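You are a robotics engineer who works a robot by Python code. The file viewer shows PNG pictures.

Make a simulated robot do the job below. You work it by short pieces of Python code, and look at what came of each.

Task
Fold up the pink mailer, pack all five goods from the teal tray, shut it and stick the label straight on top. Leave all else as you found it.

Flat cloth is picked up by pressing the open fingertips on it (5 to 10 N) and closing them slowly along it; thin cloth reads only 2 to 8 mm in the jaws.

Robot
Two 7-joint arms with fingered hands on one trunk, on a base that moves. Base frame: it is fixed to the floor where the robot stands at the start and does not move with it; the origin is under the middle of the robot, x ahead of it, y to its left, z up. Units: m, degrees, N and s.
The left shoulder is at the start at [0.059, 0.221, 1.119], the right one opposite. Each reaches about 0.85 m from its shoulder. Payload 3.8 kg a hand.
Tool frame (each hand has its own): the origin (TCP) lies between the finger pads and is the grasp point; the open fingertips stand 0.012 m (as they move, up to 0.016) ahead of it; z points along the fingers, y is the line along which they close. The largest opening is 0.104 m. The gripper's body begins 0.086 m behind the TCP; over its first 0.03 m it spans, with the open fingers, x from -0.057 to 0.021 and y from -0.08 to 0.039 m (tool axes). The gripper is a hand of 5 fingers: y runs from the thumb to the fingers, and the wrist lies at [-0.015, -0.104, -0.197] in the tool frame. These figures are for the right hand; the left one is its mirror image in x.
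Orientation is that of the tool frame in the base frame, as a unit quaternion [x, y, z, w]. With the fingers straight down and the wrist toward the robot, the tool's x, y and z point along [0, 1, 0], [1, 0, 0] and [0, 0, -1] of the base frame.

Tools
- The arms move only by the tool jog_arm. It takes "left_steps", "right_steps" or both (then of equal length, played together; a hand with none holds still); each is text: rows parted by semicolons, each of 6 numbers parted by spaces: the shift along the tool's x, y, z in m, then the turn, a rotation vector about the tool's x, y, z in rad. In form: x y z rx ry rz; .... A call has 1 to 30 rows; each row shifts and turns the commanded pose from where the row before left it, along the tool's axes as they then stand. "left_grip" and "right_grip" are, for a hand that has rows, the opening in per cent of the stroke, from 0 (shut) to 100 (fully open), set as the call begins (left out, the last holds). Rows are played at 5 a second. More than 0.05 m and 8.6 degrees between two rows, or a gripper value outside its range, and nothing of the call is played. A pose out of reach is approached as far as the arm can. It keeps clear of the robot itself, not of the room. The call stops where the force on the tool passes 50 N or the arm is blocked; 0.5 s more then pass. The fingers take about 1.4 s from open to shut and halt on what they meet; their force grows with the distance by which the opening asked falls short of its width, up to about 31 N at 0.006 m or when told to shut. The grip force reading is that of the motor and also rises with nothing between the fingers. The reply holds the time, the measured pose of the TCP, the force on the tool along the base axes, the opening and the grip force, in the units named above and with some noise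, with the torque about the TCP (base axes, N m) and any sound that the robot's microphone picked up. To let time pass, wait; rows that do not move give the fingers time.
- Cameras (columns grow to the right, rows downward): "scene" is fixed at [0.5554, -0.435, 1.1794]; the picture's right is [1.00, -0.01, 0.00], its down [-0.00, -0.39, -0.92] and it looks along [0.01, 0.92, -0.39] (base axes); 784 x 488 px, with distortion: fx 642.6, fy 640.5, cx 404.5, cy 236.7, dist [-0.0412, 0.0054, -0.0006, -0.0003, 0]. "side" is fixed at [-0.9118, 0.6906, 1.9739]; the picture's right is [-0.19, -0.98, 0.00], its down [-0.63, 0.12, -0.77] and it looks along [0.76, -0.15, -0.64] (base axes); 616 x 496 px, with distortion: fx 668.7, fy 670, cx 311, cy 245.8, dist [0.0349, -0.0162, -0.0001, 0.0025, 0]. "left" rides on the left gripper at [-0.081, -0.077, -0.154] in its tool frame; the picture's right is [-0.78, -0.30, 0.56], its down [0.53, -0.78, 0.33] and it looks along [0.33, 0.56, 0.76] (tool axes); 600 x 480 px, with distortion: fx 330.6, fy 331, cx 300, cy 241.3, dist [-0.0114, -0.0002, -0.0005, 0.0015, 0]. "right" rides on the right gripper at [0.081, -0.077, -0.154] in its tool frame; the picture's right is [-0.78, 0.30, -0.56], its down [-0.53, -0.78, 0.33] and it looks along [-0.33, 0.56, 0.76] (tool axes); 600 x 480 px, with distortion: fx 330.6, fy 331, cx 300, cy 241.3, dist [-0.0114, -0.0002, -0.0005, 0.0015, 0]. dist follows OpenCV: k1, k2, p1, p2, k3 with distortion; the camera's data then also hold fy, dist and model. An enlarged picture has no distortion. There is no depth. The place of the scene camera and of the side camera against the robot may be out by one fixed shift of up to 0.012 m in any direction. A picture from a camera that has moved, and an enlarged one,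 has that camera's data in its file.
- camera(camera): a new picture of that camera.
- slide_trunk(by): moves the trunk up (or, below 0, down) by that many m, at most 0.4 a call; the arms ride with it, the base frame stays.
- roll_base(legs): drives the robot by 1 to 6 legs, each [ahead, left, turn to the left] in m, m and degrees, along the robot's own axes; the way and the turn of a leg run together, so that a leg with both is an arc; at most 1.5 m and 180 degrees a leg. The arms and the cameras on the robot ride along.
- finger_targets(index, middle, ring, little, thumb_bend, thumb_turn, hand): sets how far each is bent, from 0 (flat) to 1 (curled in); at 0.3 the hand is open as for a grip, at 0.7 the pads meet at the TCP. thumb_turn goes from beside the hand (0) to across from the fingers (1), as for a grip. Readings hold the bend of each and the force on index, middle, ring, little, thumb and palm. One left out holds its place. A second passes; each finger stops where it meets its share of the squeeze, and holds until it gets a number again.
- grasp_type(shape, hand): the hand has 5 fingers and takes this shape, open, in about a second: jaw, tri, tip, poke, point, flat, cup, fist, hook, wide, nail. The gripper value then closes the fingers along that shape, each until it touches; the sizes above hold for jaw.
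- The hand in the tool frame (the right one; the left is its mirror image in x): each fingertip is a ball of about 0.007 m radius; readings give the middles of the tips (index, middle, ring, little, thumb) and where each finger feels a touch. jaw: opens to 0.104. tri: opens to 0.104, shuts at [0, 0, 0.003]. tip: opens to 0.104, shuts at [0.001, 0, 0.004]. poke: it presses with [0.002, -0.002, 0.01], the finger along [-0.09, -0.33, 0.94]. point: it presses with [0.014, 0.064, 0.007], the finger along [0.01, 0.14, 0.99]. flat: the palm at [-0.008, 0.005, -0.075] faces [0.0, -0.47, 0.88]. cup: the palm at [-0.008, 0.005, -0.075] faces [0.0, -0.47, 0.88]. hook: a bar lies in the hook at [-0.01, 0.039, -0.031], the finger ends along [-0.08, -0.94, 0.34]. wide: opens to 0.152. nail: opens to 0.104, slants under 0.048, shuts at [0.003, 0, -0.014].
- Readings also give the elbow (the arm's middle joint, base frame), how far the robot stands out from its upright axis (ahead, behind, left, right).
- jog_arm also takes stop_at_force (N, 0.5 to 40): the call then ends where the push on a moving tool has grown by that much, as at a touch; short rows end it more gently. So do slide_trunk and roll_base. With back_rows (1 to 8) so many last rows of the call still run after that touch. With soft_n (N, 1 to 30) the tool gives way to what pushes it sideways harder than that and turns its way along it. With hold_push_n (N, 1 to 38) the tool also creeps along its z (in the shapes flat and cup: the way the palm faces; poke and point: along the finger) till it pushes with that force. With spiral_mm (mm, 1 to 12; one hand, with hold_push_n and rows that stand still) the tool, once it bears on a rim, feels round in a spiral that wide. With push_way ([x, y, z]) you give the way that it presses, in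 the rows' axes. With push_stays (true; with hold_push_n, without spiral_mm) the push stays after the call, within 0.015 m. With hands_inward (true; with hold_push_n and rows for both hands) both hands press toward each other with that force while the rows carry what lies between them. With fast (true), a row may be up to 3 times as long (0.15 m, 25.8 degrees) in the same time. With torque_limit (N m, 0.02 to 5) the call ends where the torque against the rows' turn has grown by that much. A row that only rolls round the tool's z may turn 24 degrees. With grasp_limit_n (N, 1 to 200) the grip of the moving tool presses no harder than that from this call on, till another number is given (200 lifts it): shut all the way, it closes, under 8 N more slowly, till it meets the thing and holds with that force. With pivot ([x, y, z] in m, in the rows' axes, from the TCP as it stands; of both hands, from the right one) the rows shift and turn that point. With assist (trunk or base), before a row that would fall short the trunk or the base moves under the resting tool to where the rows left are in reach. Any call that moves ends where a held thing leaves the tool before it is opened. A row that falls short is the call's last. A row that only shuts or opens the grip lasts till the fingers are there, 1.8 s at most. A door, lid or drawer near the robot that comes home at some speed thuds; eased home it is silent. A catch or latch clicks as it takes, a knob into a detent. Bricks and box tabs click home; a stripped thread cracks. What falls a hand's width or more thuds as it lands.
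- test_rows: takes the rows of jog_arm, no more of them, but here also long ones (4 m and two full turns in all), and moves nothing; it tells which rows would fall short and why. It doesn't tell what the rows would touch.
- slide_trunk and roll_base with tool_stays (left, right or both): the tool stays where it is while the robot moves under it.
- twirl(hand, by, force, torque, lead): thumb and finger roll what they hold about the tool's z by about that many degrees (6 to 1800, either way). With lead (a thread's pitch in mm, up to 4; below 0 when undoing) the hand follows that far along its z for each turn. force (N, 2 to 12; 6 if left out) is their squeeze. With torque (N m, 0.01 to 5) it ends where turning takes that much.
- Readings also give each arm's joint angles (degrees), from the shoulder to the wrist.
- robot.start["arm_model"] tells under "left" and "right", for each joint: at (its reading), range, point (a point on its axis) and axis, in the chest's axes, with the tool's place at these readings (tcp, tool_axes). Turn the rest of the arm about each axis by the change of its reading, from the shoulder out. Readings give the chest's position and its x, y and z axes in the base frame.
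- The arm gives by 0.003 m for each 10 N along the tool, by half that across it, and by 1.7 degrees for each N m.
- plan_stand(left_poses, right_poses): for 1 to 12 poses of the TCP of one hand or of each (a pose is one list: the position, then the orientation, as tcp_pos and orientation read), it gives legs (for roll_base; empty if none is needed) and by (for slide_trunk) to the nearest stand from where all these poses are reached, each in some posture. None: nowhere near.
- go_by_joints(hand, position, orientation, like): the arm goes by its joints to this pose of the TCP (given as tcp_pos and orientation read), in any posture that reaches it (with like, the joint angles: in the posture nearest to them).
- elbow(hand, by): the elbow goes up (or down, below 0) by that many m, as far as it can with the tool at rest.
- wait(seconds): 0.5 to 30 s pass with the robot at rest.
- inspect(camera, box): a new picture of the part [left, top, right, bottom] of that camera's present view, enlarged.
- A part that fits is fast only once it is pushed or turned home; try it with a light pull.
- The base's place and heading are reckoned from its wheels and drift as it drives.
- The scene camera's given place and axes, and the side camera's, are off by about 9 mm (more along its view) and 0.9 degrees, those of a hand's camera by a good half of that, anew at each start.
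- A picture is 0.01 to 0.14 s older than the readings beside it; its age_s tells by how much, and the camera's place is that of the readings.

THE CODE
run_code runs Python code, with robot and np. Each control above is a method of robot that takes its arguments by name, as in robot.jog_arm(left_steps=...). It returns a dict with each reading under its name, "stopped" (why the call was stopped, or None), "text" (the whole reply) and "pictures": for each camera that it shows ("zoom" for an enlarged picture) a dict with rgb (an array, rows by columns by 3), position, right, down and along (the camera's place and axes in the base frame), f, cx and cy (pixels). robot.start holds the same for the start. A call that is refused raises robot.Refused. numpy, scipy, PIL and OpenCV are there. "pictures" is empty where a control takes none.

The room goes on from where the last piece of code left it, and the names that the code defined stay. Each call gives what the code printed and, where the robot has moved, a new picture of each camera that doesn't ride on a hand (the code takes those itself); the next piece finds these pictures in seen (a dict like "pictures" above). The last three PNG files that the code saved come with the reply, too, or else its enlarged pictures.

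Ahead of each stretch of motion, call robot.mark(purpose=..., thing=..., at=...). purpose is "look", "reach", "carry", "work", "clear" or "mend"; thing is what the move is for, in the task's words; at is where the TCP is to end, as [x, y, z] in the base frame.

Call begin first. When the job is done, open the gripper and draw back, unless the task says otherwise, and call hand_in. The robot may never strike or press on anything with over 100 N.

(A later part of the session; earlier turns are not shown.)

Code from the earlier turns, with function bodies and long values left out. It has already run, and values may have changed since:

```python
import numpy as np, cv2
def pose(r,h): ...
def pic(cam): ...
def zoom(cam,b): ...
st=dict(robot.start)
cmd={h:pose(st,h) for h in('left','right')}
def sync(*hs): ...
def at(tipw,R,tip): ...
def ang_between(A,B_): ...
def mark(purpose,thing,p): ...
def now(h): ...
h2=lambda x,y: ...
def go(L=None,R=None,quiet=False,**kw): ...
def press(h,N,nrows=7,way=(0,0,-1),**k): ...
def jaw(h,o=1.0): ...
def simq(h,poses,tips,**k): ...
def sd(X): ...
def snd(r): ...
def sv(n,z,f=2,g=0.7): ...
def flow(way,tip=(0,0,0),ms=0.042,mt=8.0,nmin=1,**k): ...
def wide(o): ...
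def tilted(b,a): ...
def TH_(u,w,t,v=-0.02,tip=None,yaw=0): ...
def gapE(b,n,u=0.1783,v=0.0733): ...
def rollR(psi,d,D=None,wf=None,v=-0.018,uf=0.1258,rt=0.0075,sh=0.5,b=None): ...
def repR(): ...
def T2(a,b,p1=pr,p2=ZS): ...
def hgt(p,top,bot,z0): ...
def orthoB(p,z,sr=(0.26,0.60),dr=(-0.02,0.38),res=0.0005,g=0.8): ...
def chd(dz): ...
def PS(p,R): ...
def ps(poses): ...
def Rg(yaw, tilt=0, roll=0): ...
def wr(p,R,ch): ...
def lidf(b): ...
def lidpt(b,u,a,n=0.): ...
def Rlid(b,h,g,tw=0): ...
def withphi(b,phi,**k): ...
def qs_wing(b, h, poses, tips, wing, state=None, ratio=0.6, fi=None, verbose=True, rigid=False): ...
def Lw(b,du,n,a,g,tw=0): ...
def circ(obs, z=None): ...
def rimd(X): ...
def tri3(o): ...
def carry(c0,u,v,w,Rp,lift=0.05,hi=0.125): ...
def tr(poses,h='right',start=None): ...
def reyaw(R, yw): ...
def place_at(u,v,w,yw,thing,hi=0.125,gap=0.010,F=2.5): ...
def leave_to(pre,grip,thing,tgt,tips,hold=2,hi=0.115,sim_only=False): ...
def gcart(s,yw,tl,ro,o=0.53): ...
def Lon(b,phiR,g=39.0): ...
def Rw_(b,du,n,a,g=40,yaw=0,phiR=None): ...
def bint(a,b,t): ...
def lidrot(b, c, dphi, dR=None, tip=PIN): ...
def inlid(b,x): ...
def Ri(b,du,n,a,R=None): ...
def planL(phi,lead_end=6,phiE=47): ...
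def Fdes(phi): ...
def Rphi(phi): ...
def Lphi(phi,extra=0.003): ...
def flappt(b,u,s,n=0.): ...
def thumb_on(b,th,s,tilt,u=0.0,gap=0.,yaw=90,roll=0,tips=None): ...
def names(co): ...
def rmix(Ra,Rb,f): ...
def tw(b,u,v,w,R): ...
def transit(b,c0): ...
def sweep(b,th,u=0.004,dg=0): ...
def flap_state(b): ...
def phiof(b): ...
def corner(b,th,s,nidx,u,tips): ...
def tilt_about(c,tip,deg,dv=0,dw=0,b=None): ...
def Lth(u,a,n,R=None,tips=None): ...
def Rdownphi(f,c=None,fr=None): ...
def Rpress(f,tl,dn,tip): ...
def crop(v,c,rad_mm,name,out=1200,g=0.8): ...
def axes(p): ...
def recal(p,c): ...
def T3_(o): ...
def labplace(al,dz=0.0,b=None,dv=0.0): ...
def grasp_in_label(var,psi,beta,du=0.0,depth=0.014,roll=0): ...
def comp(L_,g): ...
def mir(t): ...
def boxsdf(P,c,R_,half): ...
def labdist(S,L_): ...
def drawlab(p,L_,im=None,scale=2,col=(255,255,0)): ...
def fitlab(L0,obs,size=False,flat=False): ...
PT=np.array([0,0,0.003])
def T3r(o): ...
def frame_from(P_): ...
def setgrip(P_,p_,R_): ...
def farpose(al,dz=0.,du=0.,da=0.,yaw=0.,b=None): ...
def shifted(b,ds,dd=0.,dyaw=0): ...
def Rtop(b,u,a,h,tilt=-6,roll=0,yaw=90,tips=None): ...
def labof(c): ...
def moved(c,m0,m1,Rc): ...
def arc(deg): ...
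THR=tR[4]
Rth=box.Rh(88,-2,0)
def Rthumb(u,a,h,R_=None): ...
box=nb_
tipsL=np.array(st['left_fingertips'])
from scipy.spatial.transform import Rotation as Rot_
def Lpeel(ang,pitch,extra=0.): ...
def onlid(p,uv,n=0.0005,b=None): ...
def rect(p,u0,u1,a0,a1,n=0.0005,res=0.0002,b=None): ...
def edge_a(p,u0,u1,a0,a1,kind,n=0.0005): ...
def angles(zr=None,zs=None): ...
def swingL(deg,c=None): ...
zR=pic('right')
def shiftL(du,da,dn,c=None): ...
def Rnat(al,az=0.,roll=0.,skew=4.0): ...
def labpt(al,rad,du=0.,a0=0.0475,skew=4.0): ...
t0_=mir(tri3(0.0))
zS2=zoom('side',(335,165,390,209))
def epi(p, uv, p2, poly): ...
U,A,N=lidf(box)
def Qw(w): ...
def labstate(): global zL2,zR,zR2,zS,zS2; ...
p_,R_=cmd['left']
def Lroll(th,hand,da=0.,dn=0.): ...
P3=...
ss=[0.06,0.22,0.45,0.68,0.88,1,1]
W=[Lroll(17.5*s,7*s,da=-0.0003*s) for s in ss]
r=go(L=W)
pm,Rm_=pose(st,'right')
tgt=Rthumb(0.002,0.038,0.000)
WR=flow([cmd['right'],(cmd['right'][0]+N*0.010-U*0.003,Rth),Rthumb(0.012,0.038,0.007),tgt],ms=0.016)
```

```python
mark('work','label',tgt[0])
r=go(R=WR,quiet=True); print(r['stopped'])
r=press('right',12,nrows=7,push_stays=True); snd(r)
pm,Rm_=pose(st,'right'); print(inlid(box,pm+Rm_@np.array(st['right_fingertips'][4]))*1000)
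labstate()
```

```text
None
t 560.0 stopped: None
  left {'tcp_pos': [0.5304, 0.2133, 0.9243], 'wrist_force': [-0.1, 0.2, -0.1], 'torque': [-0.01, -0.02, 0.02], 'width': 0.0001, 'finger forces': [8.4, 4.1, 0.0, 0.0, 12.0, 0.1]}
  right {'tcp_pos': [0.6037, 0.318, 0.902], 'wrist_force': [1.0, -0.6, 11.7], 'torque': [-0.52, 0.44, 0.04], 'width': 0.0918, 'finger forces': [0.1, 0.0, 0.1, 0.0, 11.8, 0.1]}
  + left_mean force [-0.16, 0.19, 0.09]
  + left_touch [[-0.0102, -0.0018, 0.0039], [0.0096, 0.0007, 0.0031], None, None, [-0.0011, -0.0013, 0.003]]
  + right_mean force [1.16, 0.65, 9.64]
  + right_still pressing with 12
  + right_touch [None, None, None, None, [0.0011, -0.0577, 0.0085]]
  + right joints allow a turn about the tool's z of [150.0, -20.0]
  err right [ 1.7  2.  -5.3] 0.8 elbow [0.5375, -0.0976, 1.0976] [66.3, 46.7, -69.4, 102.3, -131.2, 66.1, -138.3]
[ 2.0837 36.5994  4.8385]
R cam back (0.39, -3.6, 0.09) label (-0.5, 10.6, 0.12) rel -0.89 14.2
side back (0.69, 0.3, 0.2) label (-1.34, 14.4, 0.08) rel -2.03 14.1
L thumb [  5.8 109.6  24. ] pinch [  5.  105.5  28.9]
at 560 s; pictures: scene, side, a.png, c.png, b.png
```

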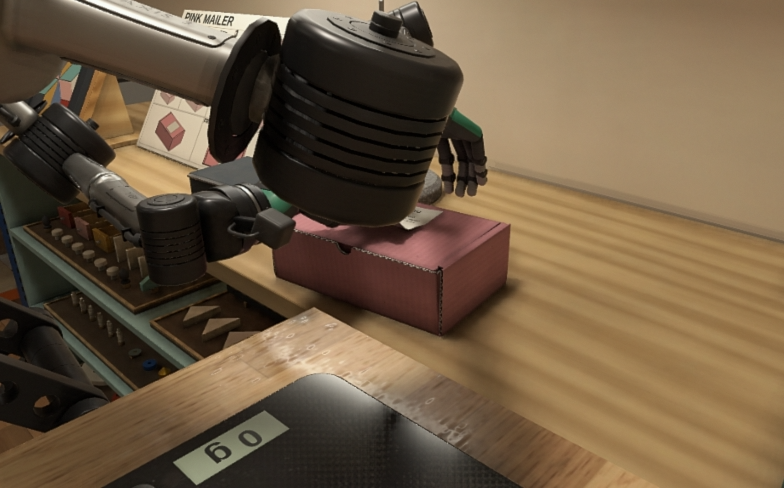

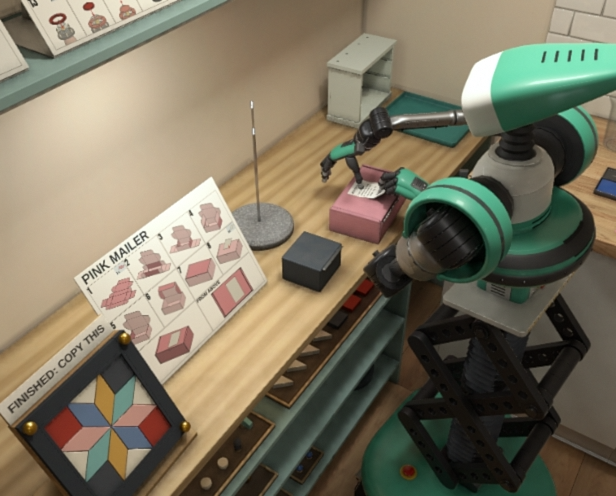

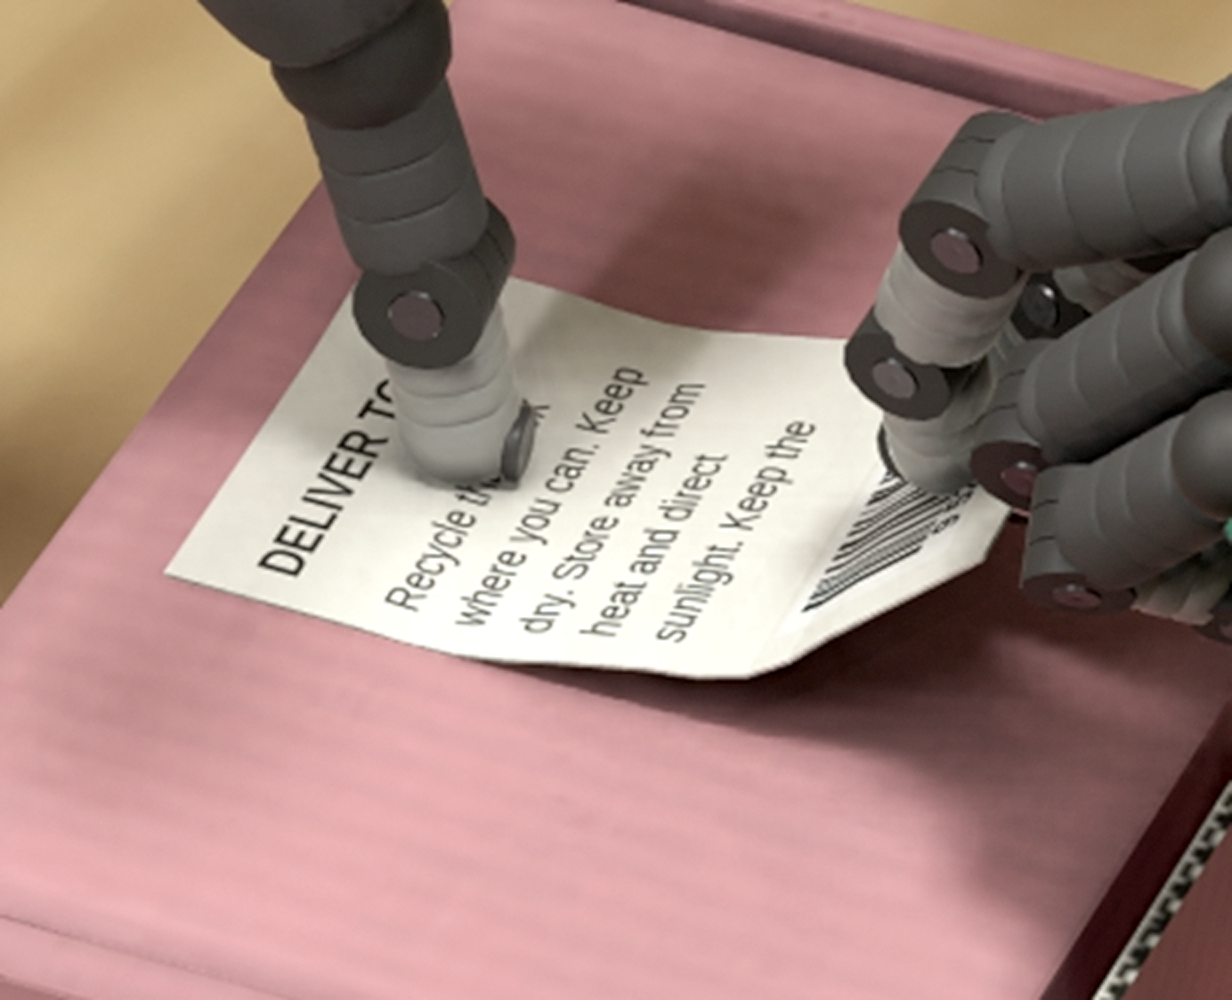

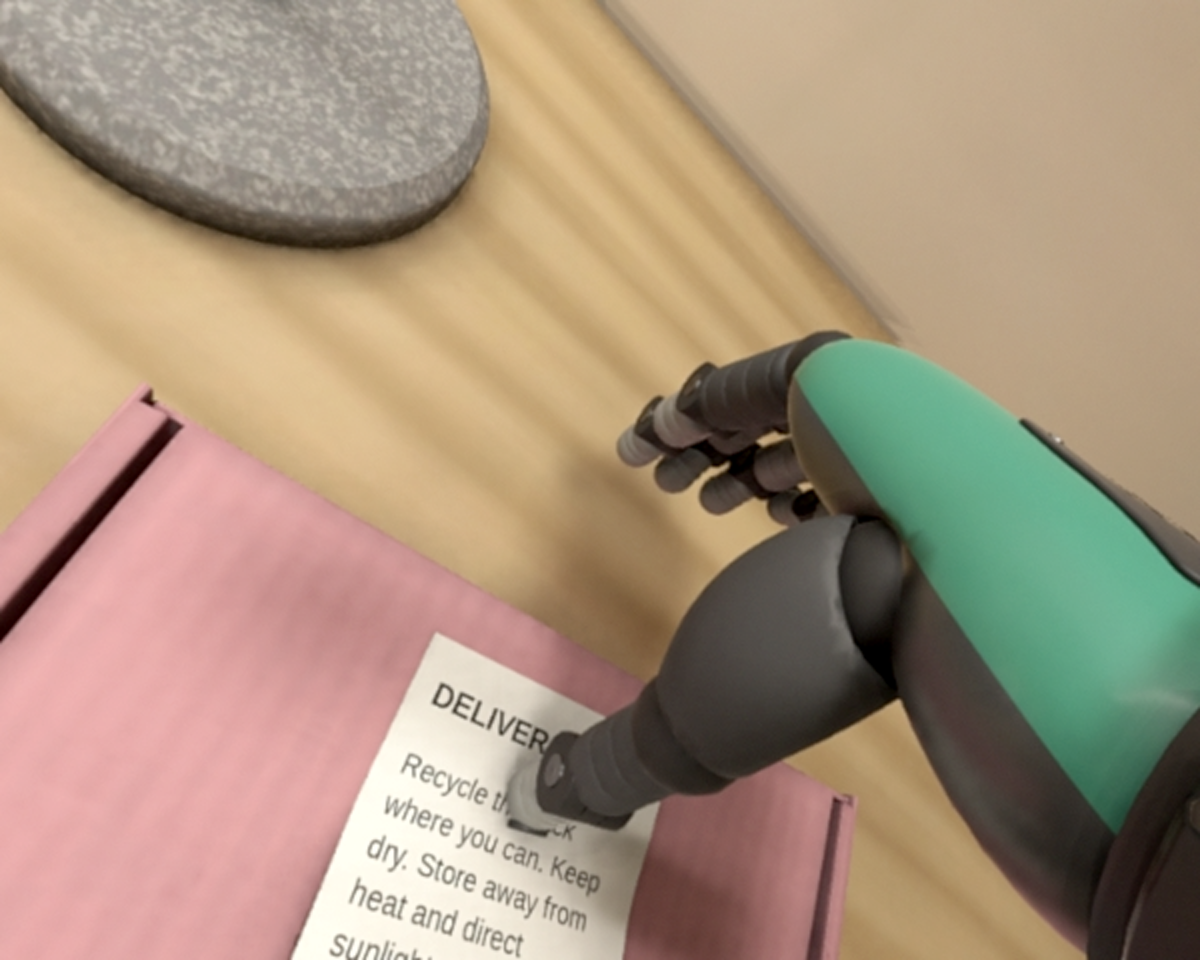

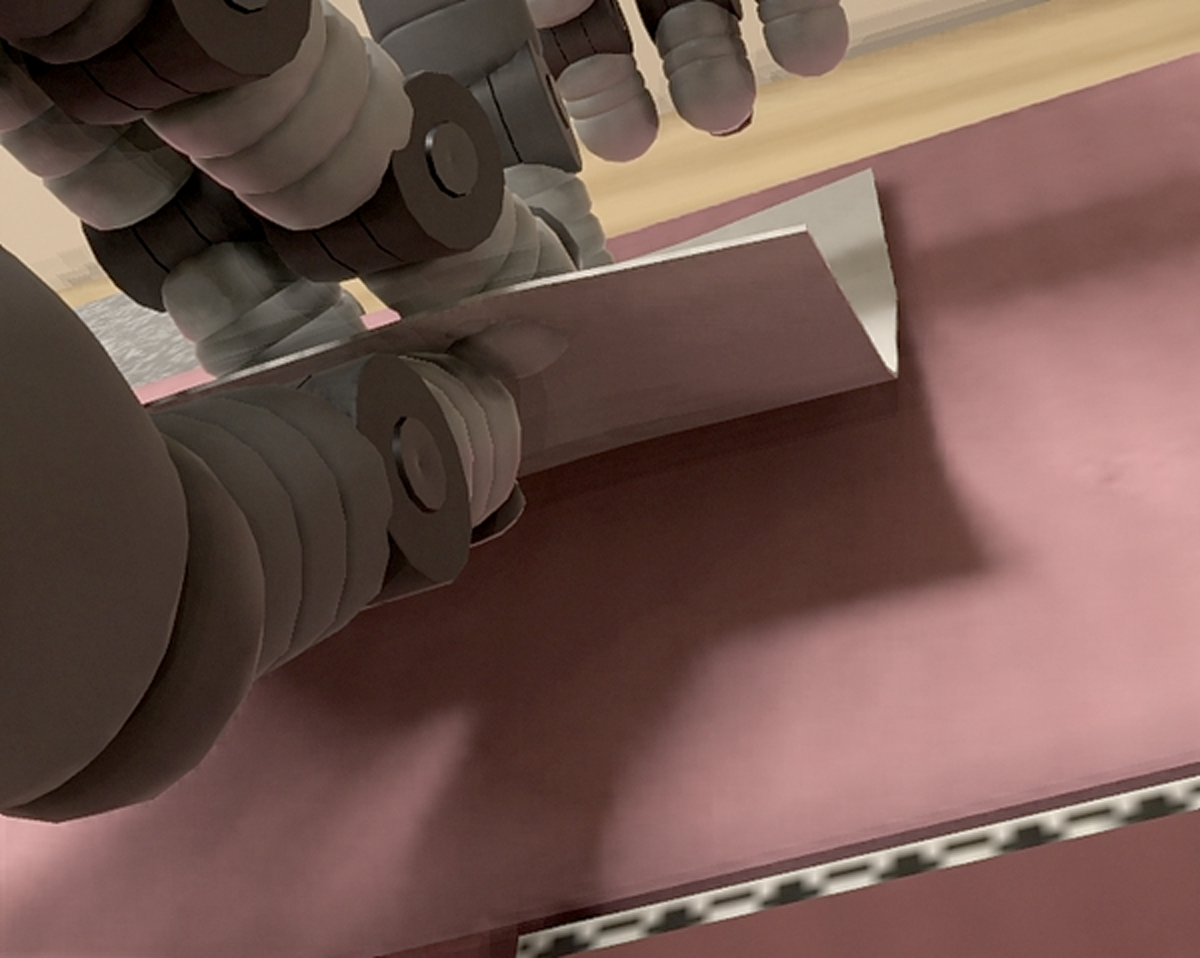

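```python
p_,R_=cmd['left']; print('y tool in lid',[round(float(R_[:,1]@v),2) for v in (U,A,N)],'z',[round(float(R_[:,2]@v),2) for v in (U,A,N)])
dth=mir(tri3(0.12))[4]-np.array(st['left_fingertips'][4]); dw=R_@dth; print([round(float(dw@v)*1000,1) for v in (U,A,N)])
P4=shiftL(-float(dw@U),0,0.002)
simq('left',[P4],mir(tri3(0.12)),box=box,other=now('right'),thr=0.02)
mark('clear','label',P4[0])
r=go(L=[P4]*4,left_grip=12); snd(r)
labstate()
```

```text
y tool in lid [-0.14, -0.67, 0.72] z [0.23, -0.73, -0.64]
[1.1, 5.4, -5.5]
   0  thumb/F:7 thumb/lid:10 thumb/flap:13 ('q', [40.0, -9.0, -90.0, 86.0, -54.0, -102.0, 101.0], 'elb', [-0.36, -0.18, 0.14])
t 561.3 stopped: None
  left {'tcp_pos': [0.5302, 0.2147, 0.9248], 'wrist_force': [1.1, 1.6, -1.3], 'torque': [0.01, -0.01, 0.0], 'width': 0.0156, 'finger forces': [0.0, 0.0, 0.0, 0.0, 0.6, 0.0]}
  right {'tcp_pos': [0.6037, 0.3181, 0.9017], 'wrist_force': [0.5, -1.1, 12.7], 'torque': [-0.63, 0.41, 0.1], 'width': 0.0902, 'finger forces': [0.1, 0.1, 0.0, 0.1, 12.5, 0.0]}
  + left_mean force [0.64, 0.6, -0.19]
  + left_touch [None, None, None, None, [-0.0006, -0.0102, 0.0004]]
  + right_mean force [0.96, -1.16, 12.21]
  + right_still pressing with 12
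  + right_touch [None, None, None, None, [0.0014, -0.0588, 0.0079]]
  + left joints allow a turn about the tool's z of [240.0, -10.0]
  err left [ 1.1  1.2 -1.1] 0.3 elbow [0.1566, 0.3147, 0.9642] [40.4, -8.9, -89.6, 85.1, -54.4, -101.6, 101.4]
R cam back (0.32, -2.1, 0.13) label (-1.2, 12.1, 0.08) rel -1.52 14.2
side back (0.72, 0.3, 0.2) label (-1.38, 14.4, 0.08) rel -2.1 14.1
L thumb [  5.6 116.   18.5] pinch [  4.1 104.4  29.4]
at 561 s; pictures: scene, side, a.png, c.png, b.png
```

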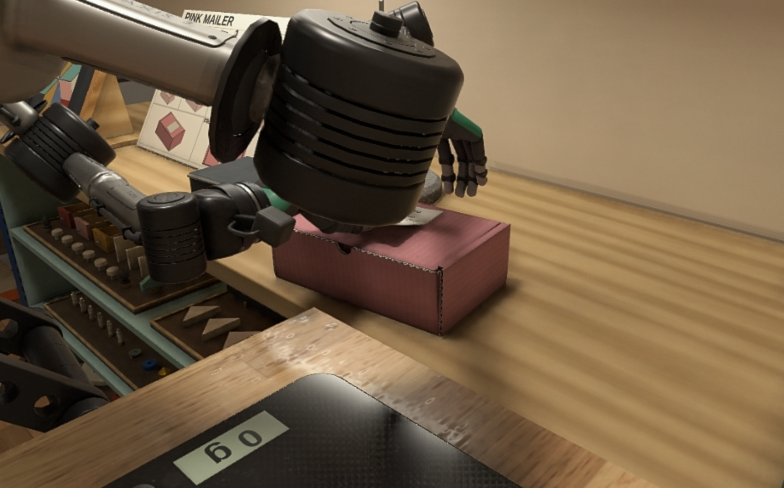

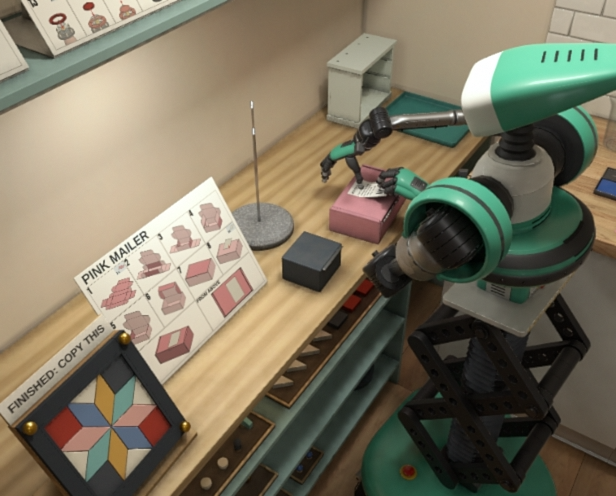

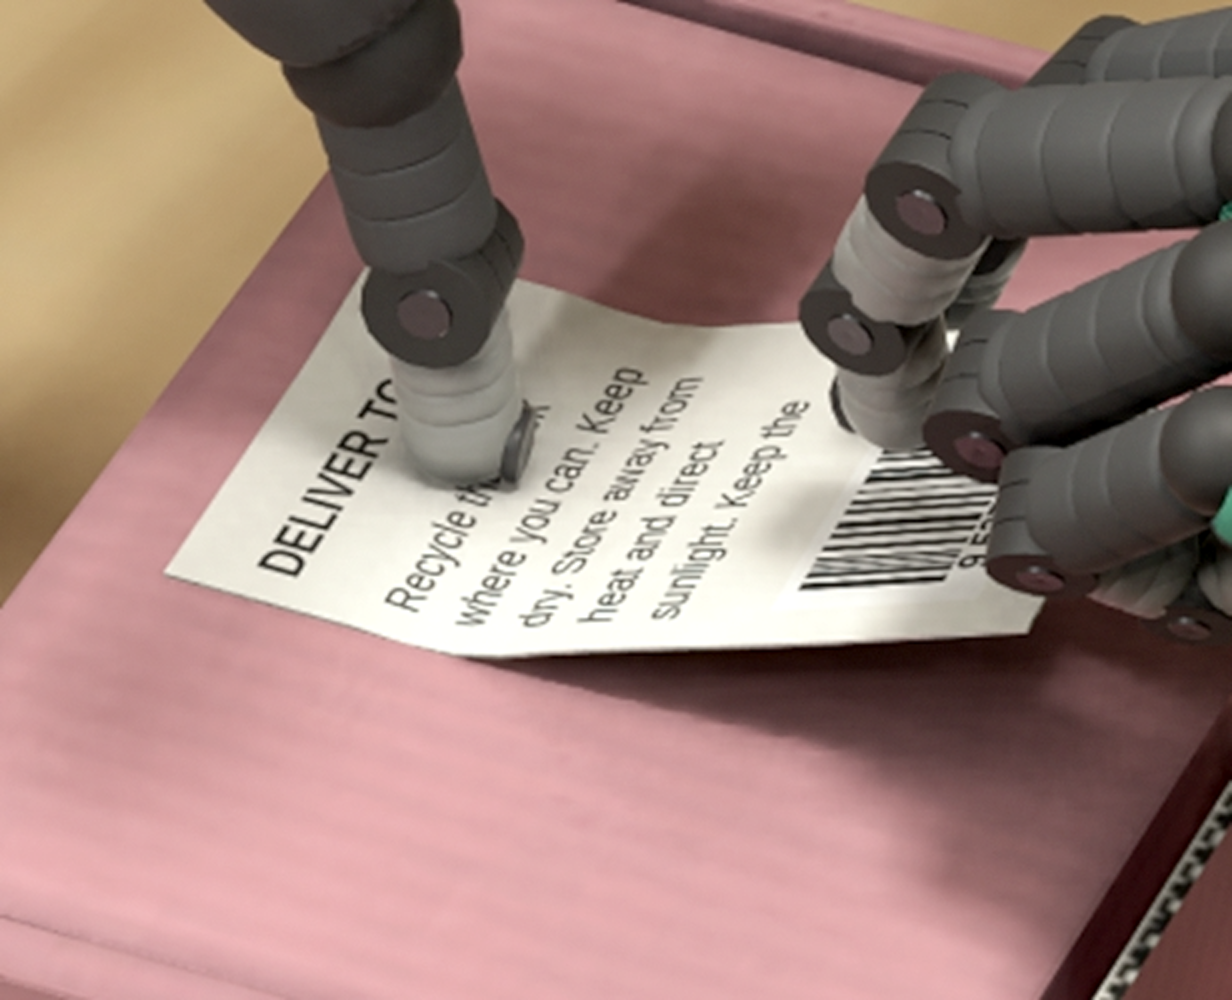

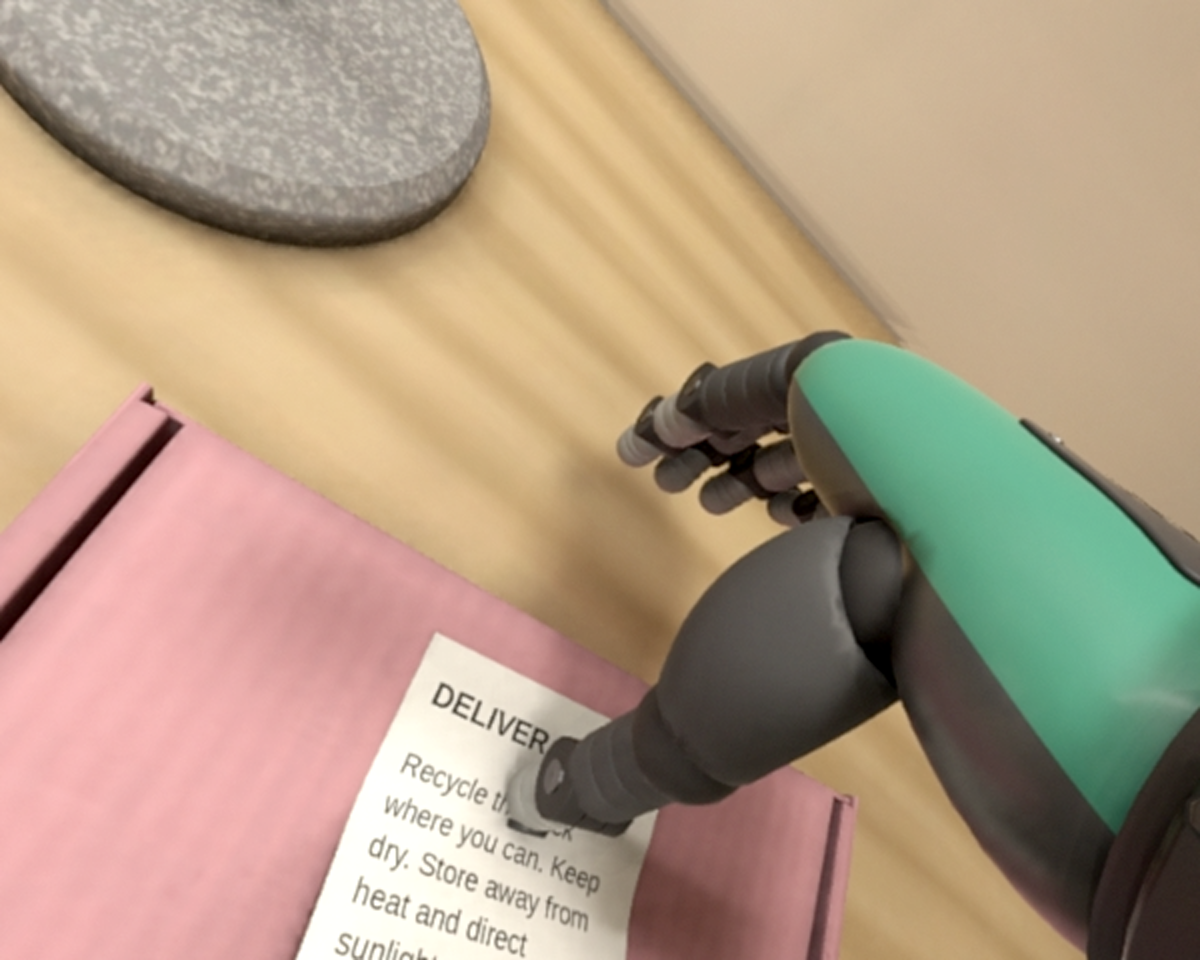

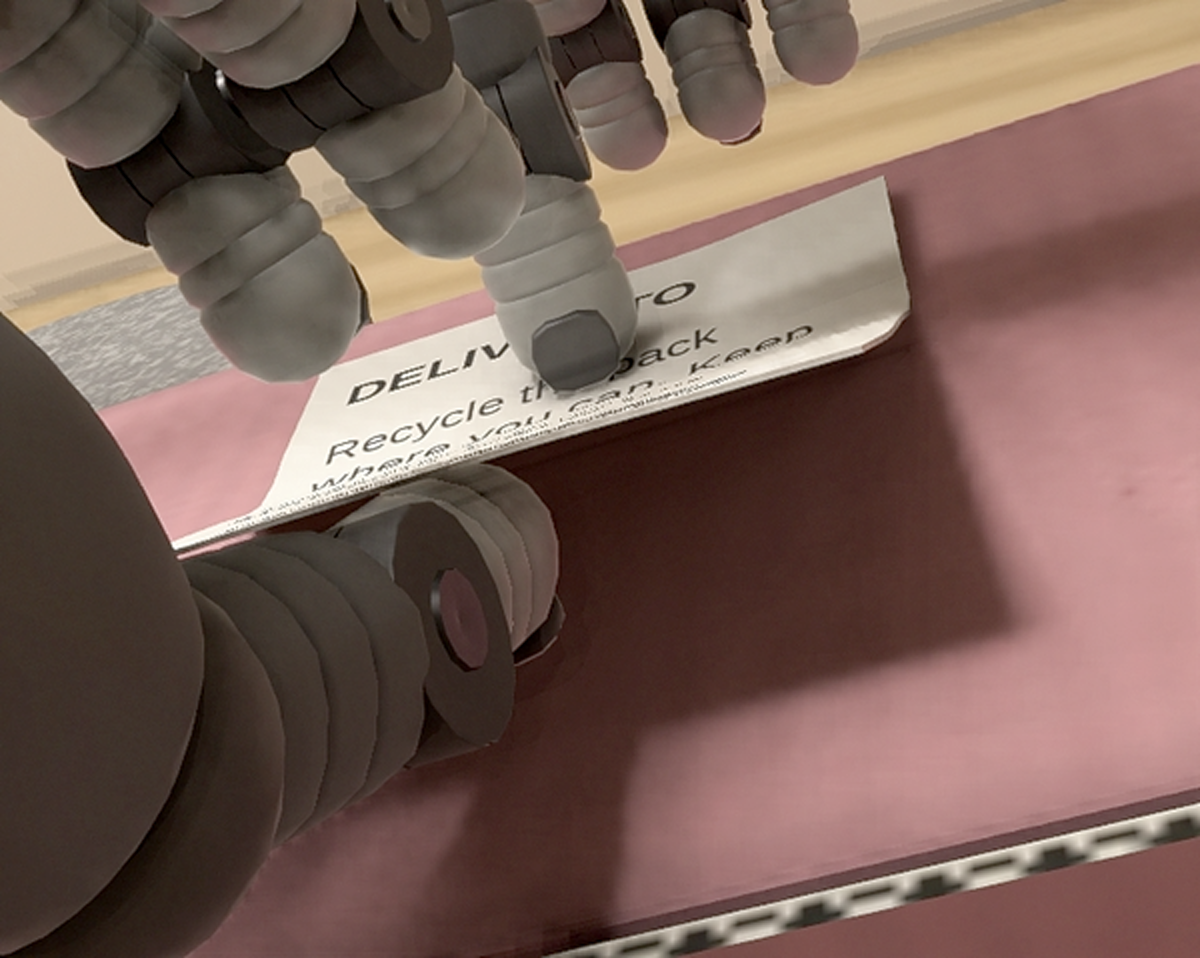

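```python
print('left edge',(onlid(zS2,[h2(165,573),h2(320,616),h2(450,653)])*1000).round(1))
dv=np.cos(np.radians(16))*A+np.sin(np.radians(16))*N
p_,R_=cmd['left']
W=[(p_+dv*s,R_) for s in (0.001,0.002,0.003,0.004,0.005,0.006,0.0075,0.009)]
mark('clear','label',W[-1][0])
r=go(L=W,stop_at_force=5); snd(r)
labstate()
```

```text
left edge [[-36.6  15.9   0.5]
 [-35.5  36.1   0.5]
 [-34.7  53.1   0.5]]
t 563.4 stopped: None
  left {'tcp_pos': [0.5241, 0.2073, 0.9291], 'wrist_force': [0.3, -0.1, 0.5], 'torque': [-0.01, -0.02, 0.02], 'width': 0.0121, 'finger forces': [0.0, 0.0, 0.0, 0.1, 0.0, 0.0]}
  right {'tcp_pos': [0.603, 0.3171, 0.9028], 'wrist_force': [1.4, -2.1, 13.1], 'torque': [-0.57, 0.44, 0.14], 'width': 0.0916, 'finger forces': [0.0, 0.1, 0.0, 0.0, 12.6, 0.0]}
  + right_still pressing with 12
  + right_touch [None, None, None, None, [0.0017, -0.0563, 0.0091]]
  + left joints allow a turn about the tool's z of [230.0, -10.0]
  err left [0.1 0.9 1.2] 0.2 elbow [0.1527, 0.3106, 0.9644] [39.8, -9.5, -90.2, 85.8, -55.1, -102.7, 100.8]
R cam back (0.52, -2.9, 0.13) label (-1.06, 11.2, 0.07) rel -1.58 14.1
side back (0.69, 0.3, 0.19) label (-1.37, 14.4, 0.08) rel -2.06 14.1
L thumb [  5.2 122.7  23.7] pinch [  3.4 113.7  34.2]
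at 563 s; pictures: scene, side, a.png, c.png, b.png
```

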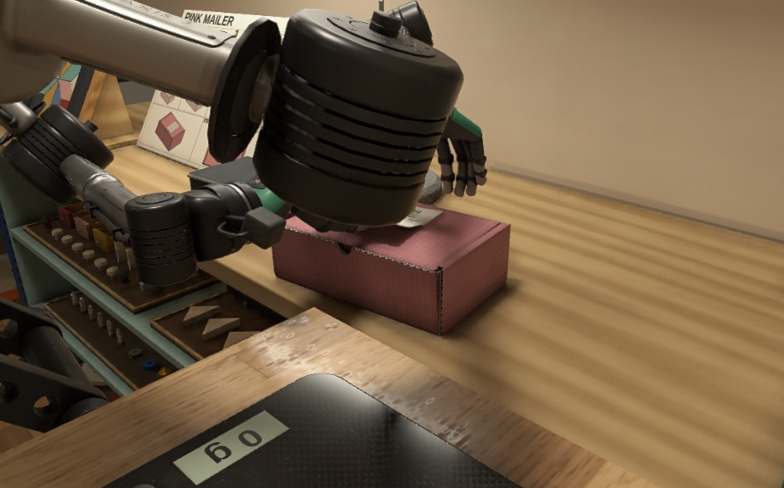

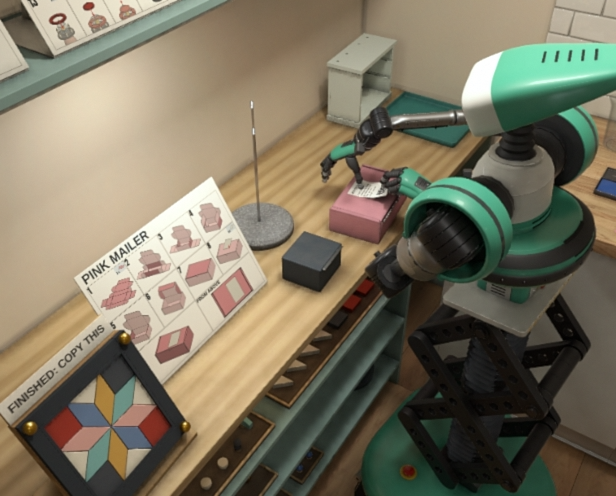

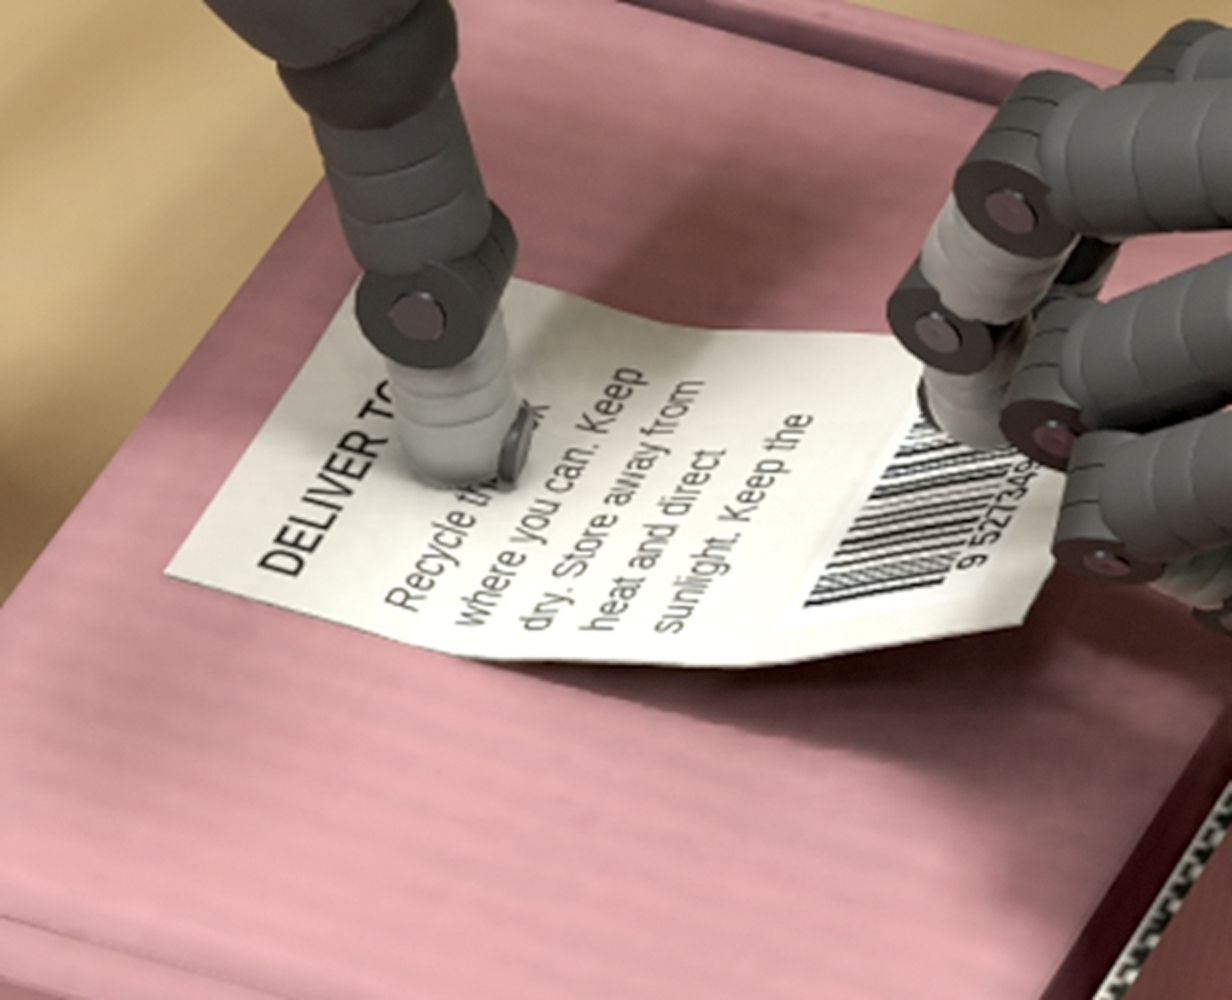

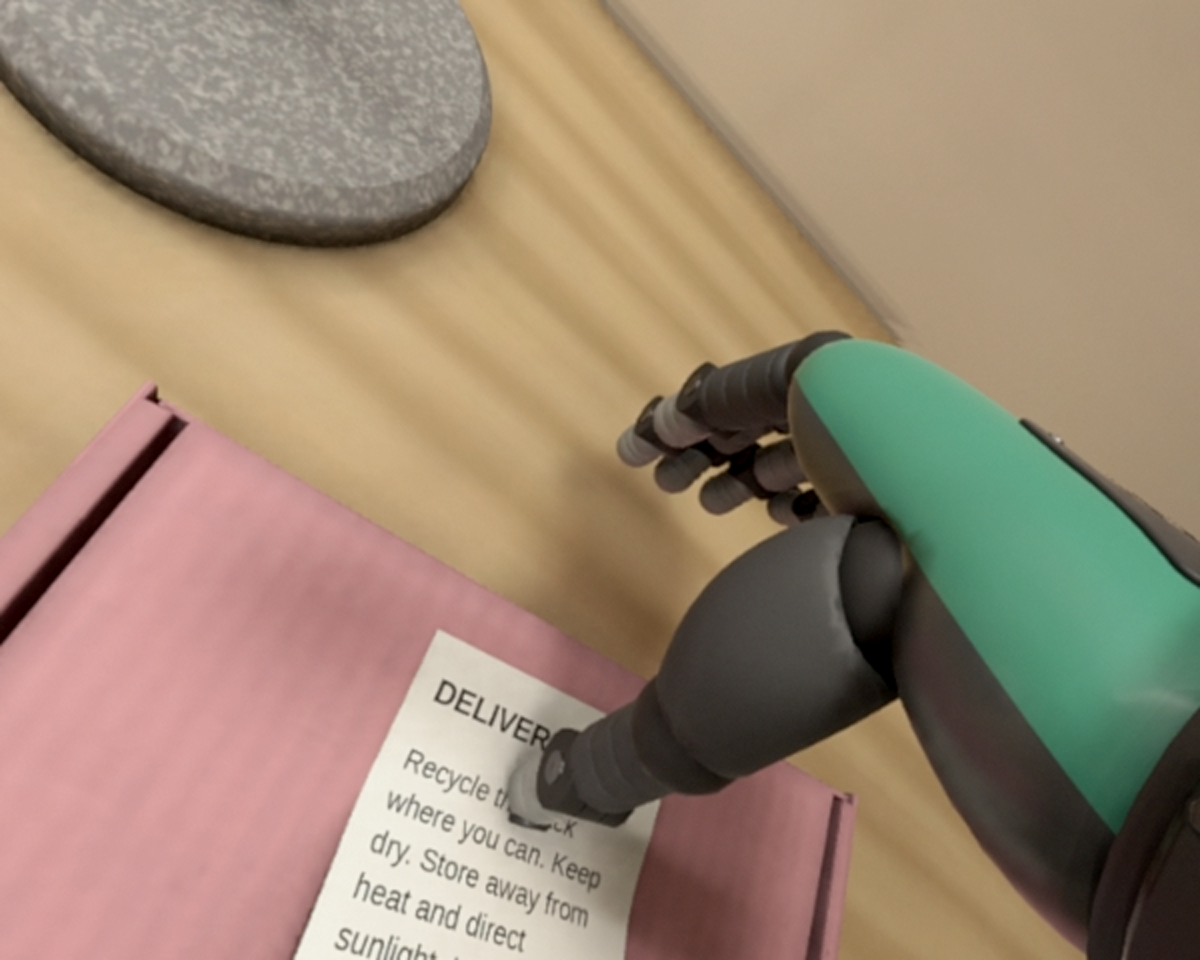

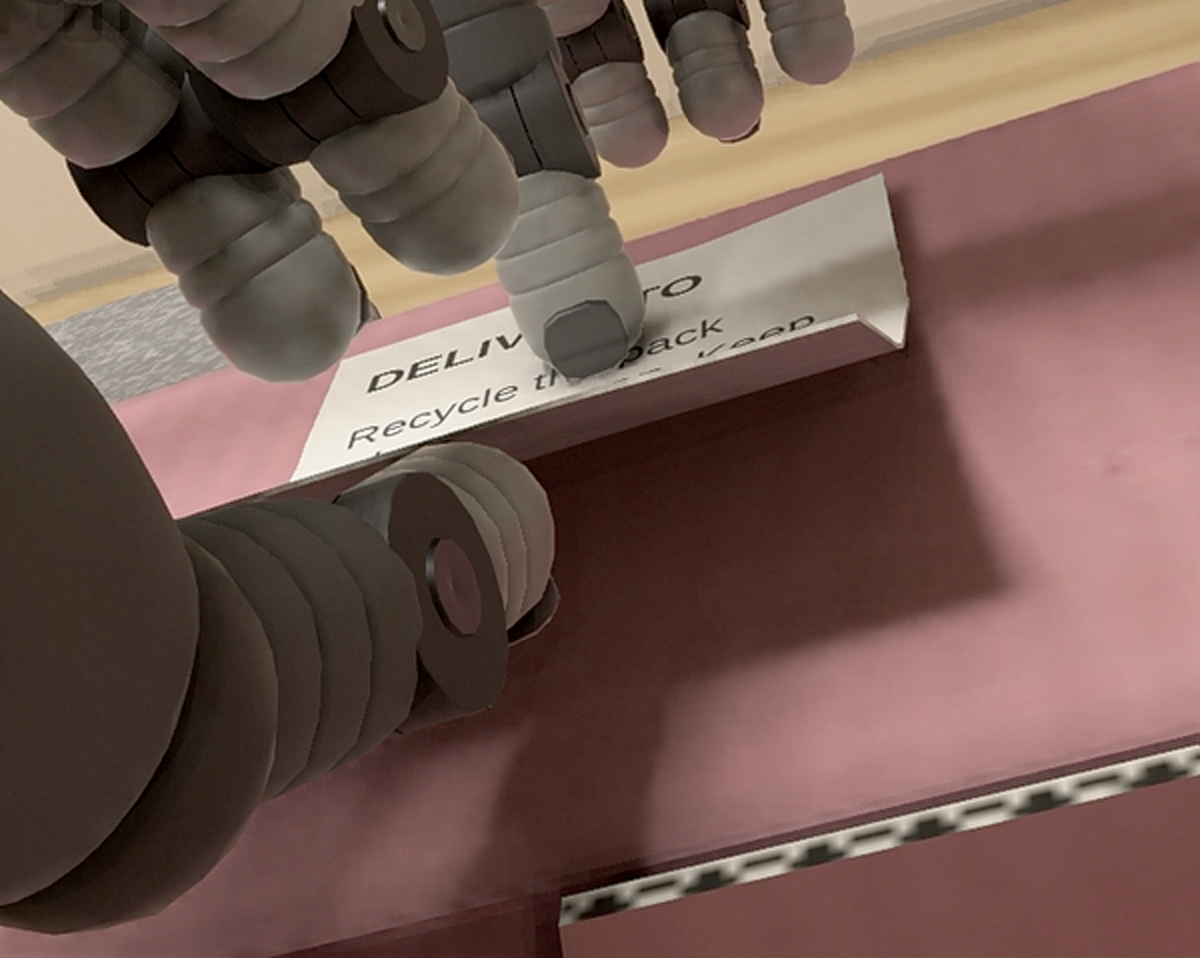

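```python
p_,R_=cmd['left']
for tgt,Rr in (((-0.13,-0.10,0.20),Rnat(45,30)),((-0.15,-0.08,0.21),Rnat(45,35)),((-0.12,-0.11,0.19),Rnat(44,25))):
    way=[cmd['left'],(p_+dv*0.025,R_),(box.P(*tgt),Rr)]
    W=flow(way,ms=0.035)
    print(tgt,len(W),tr(W,'left'),[ (inlid(box,p+R@tipsL[4])*1000).round(0).tolist() for p,R in W[:4]],'wrist',(W[-1][0]+Rr@np.array([0.015,-0.104,-0.197])).round(3))
    o,q=simq('left',W,mir(tri3(0.12)),box=box,other=now('right'),thr=0.02)
print(st['chest position'],st['stands out'])
```

```text
(-0.13, -0.1, 0.2) 7  row 4, 5, 6, 7 (row 4: the arm would meet the robot's body; short by 0.008 m and 1.0 degrees; the last pose is in reach with the trunk moved by 0.1 m [[9.0, 148.0, 26.0], [-4.0, 158.0, 34.0], [-22.0, 168.0, 48.0], [-46.0, 177.0, 65.0]] wrist [0.19  0.138 1.055]
   0  thumb/F:14 
   6   ('q', [44.0, 20.0, -95.0, 137.0, -56.0, -105.0, 90.0], 'elb', [-0.5, -0.13, 0.15])
(-0.15, -0.08, 0.21) 8  row 5, 6, 7, 8 (row 5: the arm would meet the robot's body; short by 0.025 m and 3.0 degrees; the last pose is in reach with the trunk moved by 0.1 m [[9.0, 147.0, 26.0], [-2.0, 157.0, 33.0], [-17.0, 166.0, 44.0], [-38.0, 173.0, 60.0]] wrist [0.178 0.18  1.058]
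   0  thumb/F:14 thumb/lid:20 
   7 IKERR 2  ('q', [46.0, 30.0, -94.0, 142.0, -53.0, -98.0, 97.0], 'elb', [-0.54, -0.12, 0.17])
(-0.12, -0.11, 0.19) 7  row 4, 5, 6, 7 (row 4: the arm would meet the robot's body; short by 0.005 m and 0.0 degrees; the last pose is in reach with the trunk moved by 0.1 m [[9.0, 147.0, 25.0], [-2.0, 157.0, 33.0], [-20.0, 167.0, 45.0], [-43.0, 177.0, 61.0]] wrist [0.201 0.11  1.047]
   0  thumb/F:14 thumb/lid:19 
   6   ('q', [43.0, 14.0, -97.0, 132.0, -59.0, -110.0, 86.0], 'elb', [-0.47, -0.14, 0.14])
[0.0917, 0.0703, 1.1987] [0.625, 0.344, 0.333, 0.49]
at 563 s; pictures: scene, side
```

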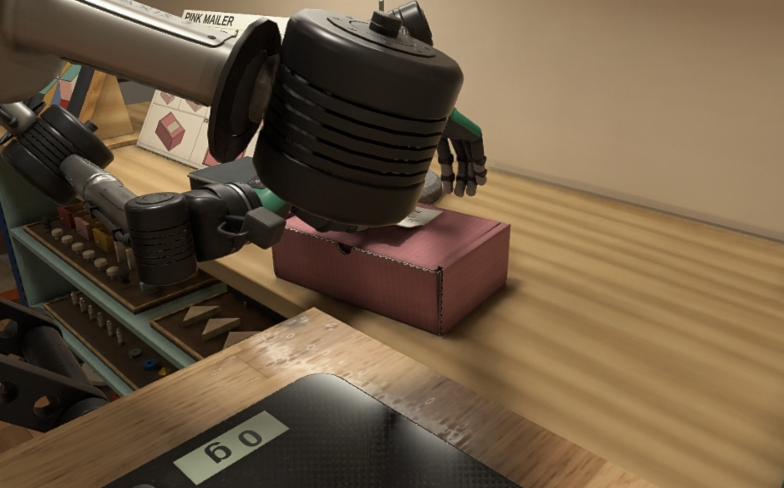

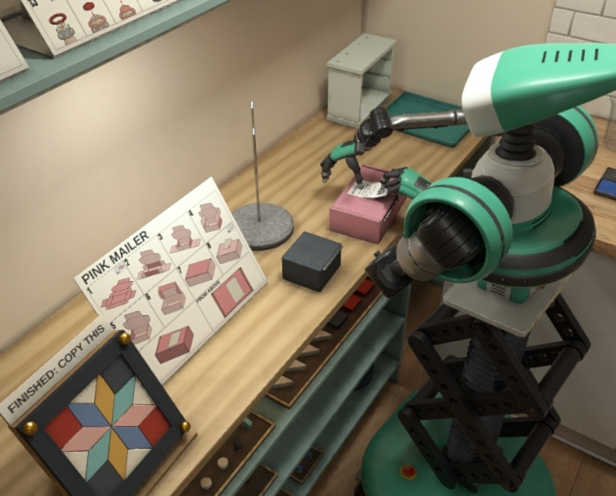

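```python
for tgt,Rr in (((-0.19,-0.03,0.20),Rnat(44,15)),((-0.19,-0.05,0.19),Rnat(44,10)),((-0.17,-0.04,0.20),Rnat(50,15)),((-0.21,-0.02,0.20),Rnat(44,15))):
    way=[cmd['left'],(p_+dv*0.022,R_),(p_+dv*0.028-U*0.05+N*0.035,rmix(R_,Rr,0.3)),(box.P(*tgt),Rr)]
    W=flow(way,ms=0.035)
    print(tgt,len(W),tr(W,'left'),[ (inlid(box,p+R@tipsL[4])*1000).round(0).tolist() for p,R in W[:4]],'wrist',(W[-1][0]+Rr@np.array([0.015,-0.104,-0.197])).round(3))
    o,q=simq('left',W,mir(tri3(0.6)),box=box,other=now('right'),thr=0.02)
```

```text
(-0.19, -0.03, 0.2) 9 OK [[8.0, 147.0, 26.0], [-8.0, 152.0, 37.0], [-33.0, 154.0, 57.0], [-60.0, 152.0, 72.0]] wrist [0.212 0.19  1.067]
   0  thumb/F:3 thumb/flap:16 thumb/lid:17 
   1  thumb/F:14 
   8   ('q', [44.0, 28.0, -86.0, 139.0, -50.0, -108.0, 82.0], 'elb', [-0.54, -0.12, 0.16])
(-0.19, -0.05, 0.19) 9  row 6, 7 (row 6: the arm would meet the robot's body; short by 0.013 m and 1.0 degrees; the last pose is in reach with the trunk moved by 0.05 m; wit [[8.0, 146.0, 26.0], [-6.0, 152.0, 37.0], [-31.0, 153.0, 55.0], [-58.0, 153.0, 70.0]] wrist [0.212 0.162 1.06 ]
   0  thumb/F:3 thumb/flap:15 thumb/lid:17 
   1  thumb/F:14 
   8   ('q', [40.0, 22.0, -87.0, 136.0, -57.0, -113.0, 75.0], 'elb', [-0.51, -0.14, 0.14])
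(-0.17, -0.04, 0.2) 8 OK [[8.0, 147.0, 26.0], [-10.0, 153.0, 39.0], [-37.0, 154.0, 59.0], [-66.0, 152.0, 76.0]] wrist [0.225 0.175 1.088]
   0  thumb/F:4 thumb/flap:16 thumb/lid:17 
   1  thumb/F:16 
   7   ('q', [42.0, 21.0, -82.0, 138.0, -45.0, -111.0, 78.0], 'elb', [-0.51, -0.13, 0.15])
(-0.21, -0.02, 0.2) 10 OK [[8.0, 146.0, 26.0], [-6.0, 152.0, 36.0], [-30.0, 154.0, 55.0], [-55.0, 152.0, 69.0]] wrist [0.201 0.21  1.067]
   0  thumb/F:3 thumb/flap:15 thumb/lid:17 
   1  thumb/F:14 
   9   ('q', [44.0, 33.0, -85.0, 142.0, -48.0, -106.0, 84.0], 'elb', [-0.56, -0.12, 0.17])
at 563 s; pictures: scene, side
```

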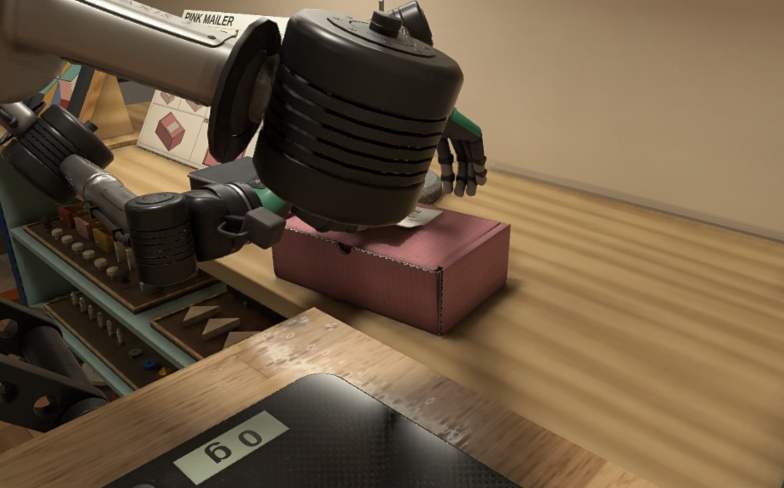

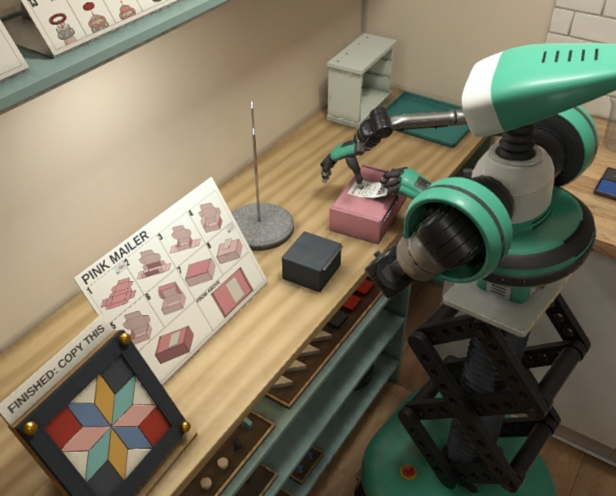

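```python
Rr=Rnat(44,15); tgt=box.P(-0.19,-0.022,0.20)
way=[cmd['left'],(p_+dv*0.024,R_),(p_+dv*0.032-U*0.05+N*0.035,rmix(R_,Rr,0.3)),(tgt,Rr)]
W=flow(way,ms=0.034); res=tr(W,'left'); print(len(W),res)
if res=='OK':
    mark('clear','label',tgt)
    r=go(L=W,left_grip=90,grasp_limit_n=200); snd(r)
    zS=zoom('side',(320,155,420,250)); zS2=zoom('side',(340,168,400,216)); sv('a.png',zS2,2)
    zR=pic('right'); zL=pic('left'); sv('b.png',zL,2); angles(zR,zS)
    zC2=zoom('scene',(330,190,470,265)); sv('c.png',zC2,1)
```

```text
9 OK
t 565.5 stopped: None
  left {'tcp_pos': [0.3802, 0.3403, 1.0236], 'wrist_force': [0.9, -0.7, -0.6], 'torque': [-0.03, -0.04, -0.02], 'width': 0.0945, 'finger forces': [0.0, 0.1, 0.1, 0.1, 0.1, 0.0]}
  right {'tcp_pos': [0.6028, 0.3168, 0.9029], 'wrist_force': [0.6, -2.5, 11.2], 'torque': [-0.56, 0.44, 0.13], 'width': 0.0903, 'finger forces': [0.0, 0.1, 0.0, 0.1, 11.9, 0.1]}
  + right_still pressing with 12
  + right_touch [None, None, None, None, [0.0021, -0.0586, 0.0086]]
  + left joints allow a turn about the tool's z of [20.0, -70.0]
  err left [-2.   0.2 -0.7] 0.1 elbow [-0.0062, 0.4017, 0.9369] [23.7, 24.5, -70.7, 138.5, -59.3, -93.2, 72.1]
R cam back (0.4, -2.9, 0.12) label (-1.17, 11.2, 0.07) rel -1.57 14.1
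side back (0.68, 0.3, 0.22) label (-0.47, 13.4, 1.1) rel -1.15 13.1
at 566 s; pictures: scene, side, a.png, b.png, c.png
```

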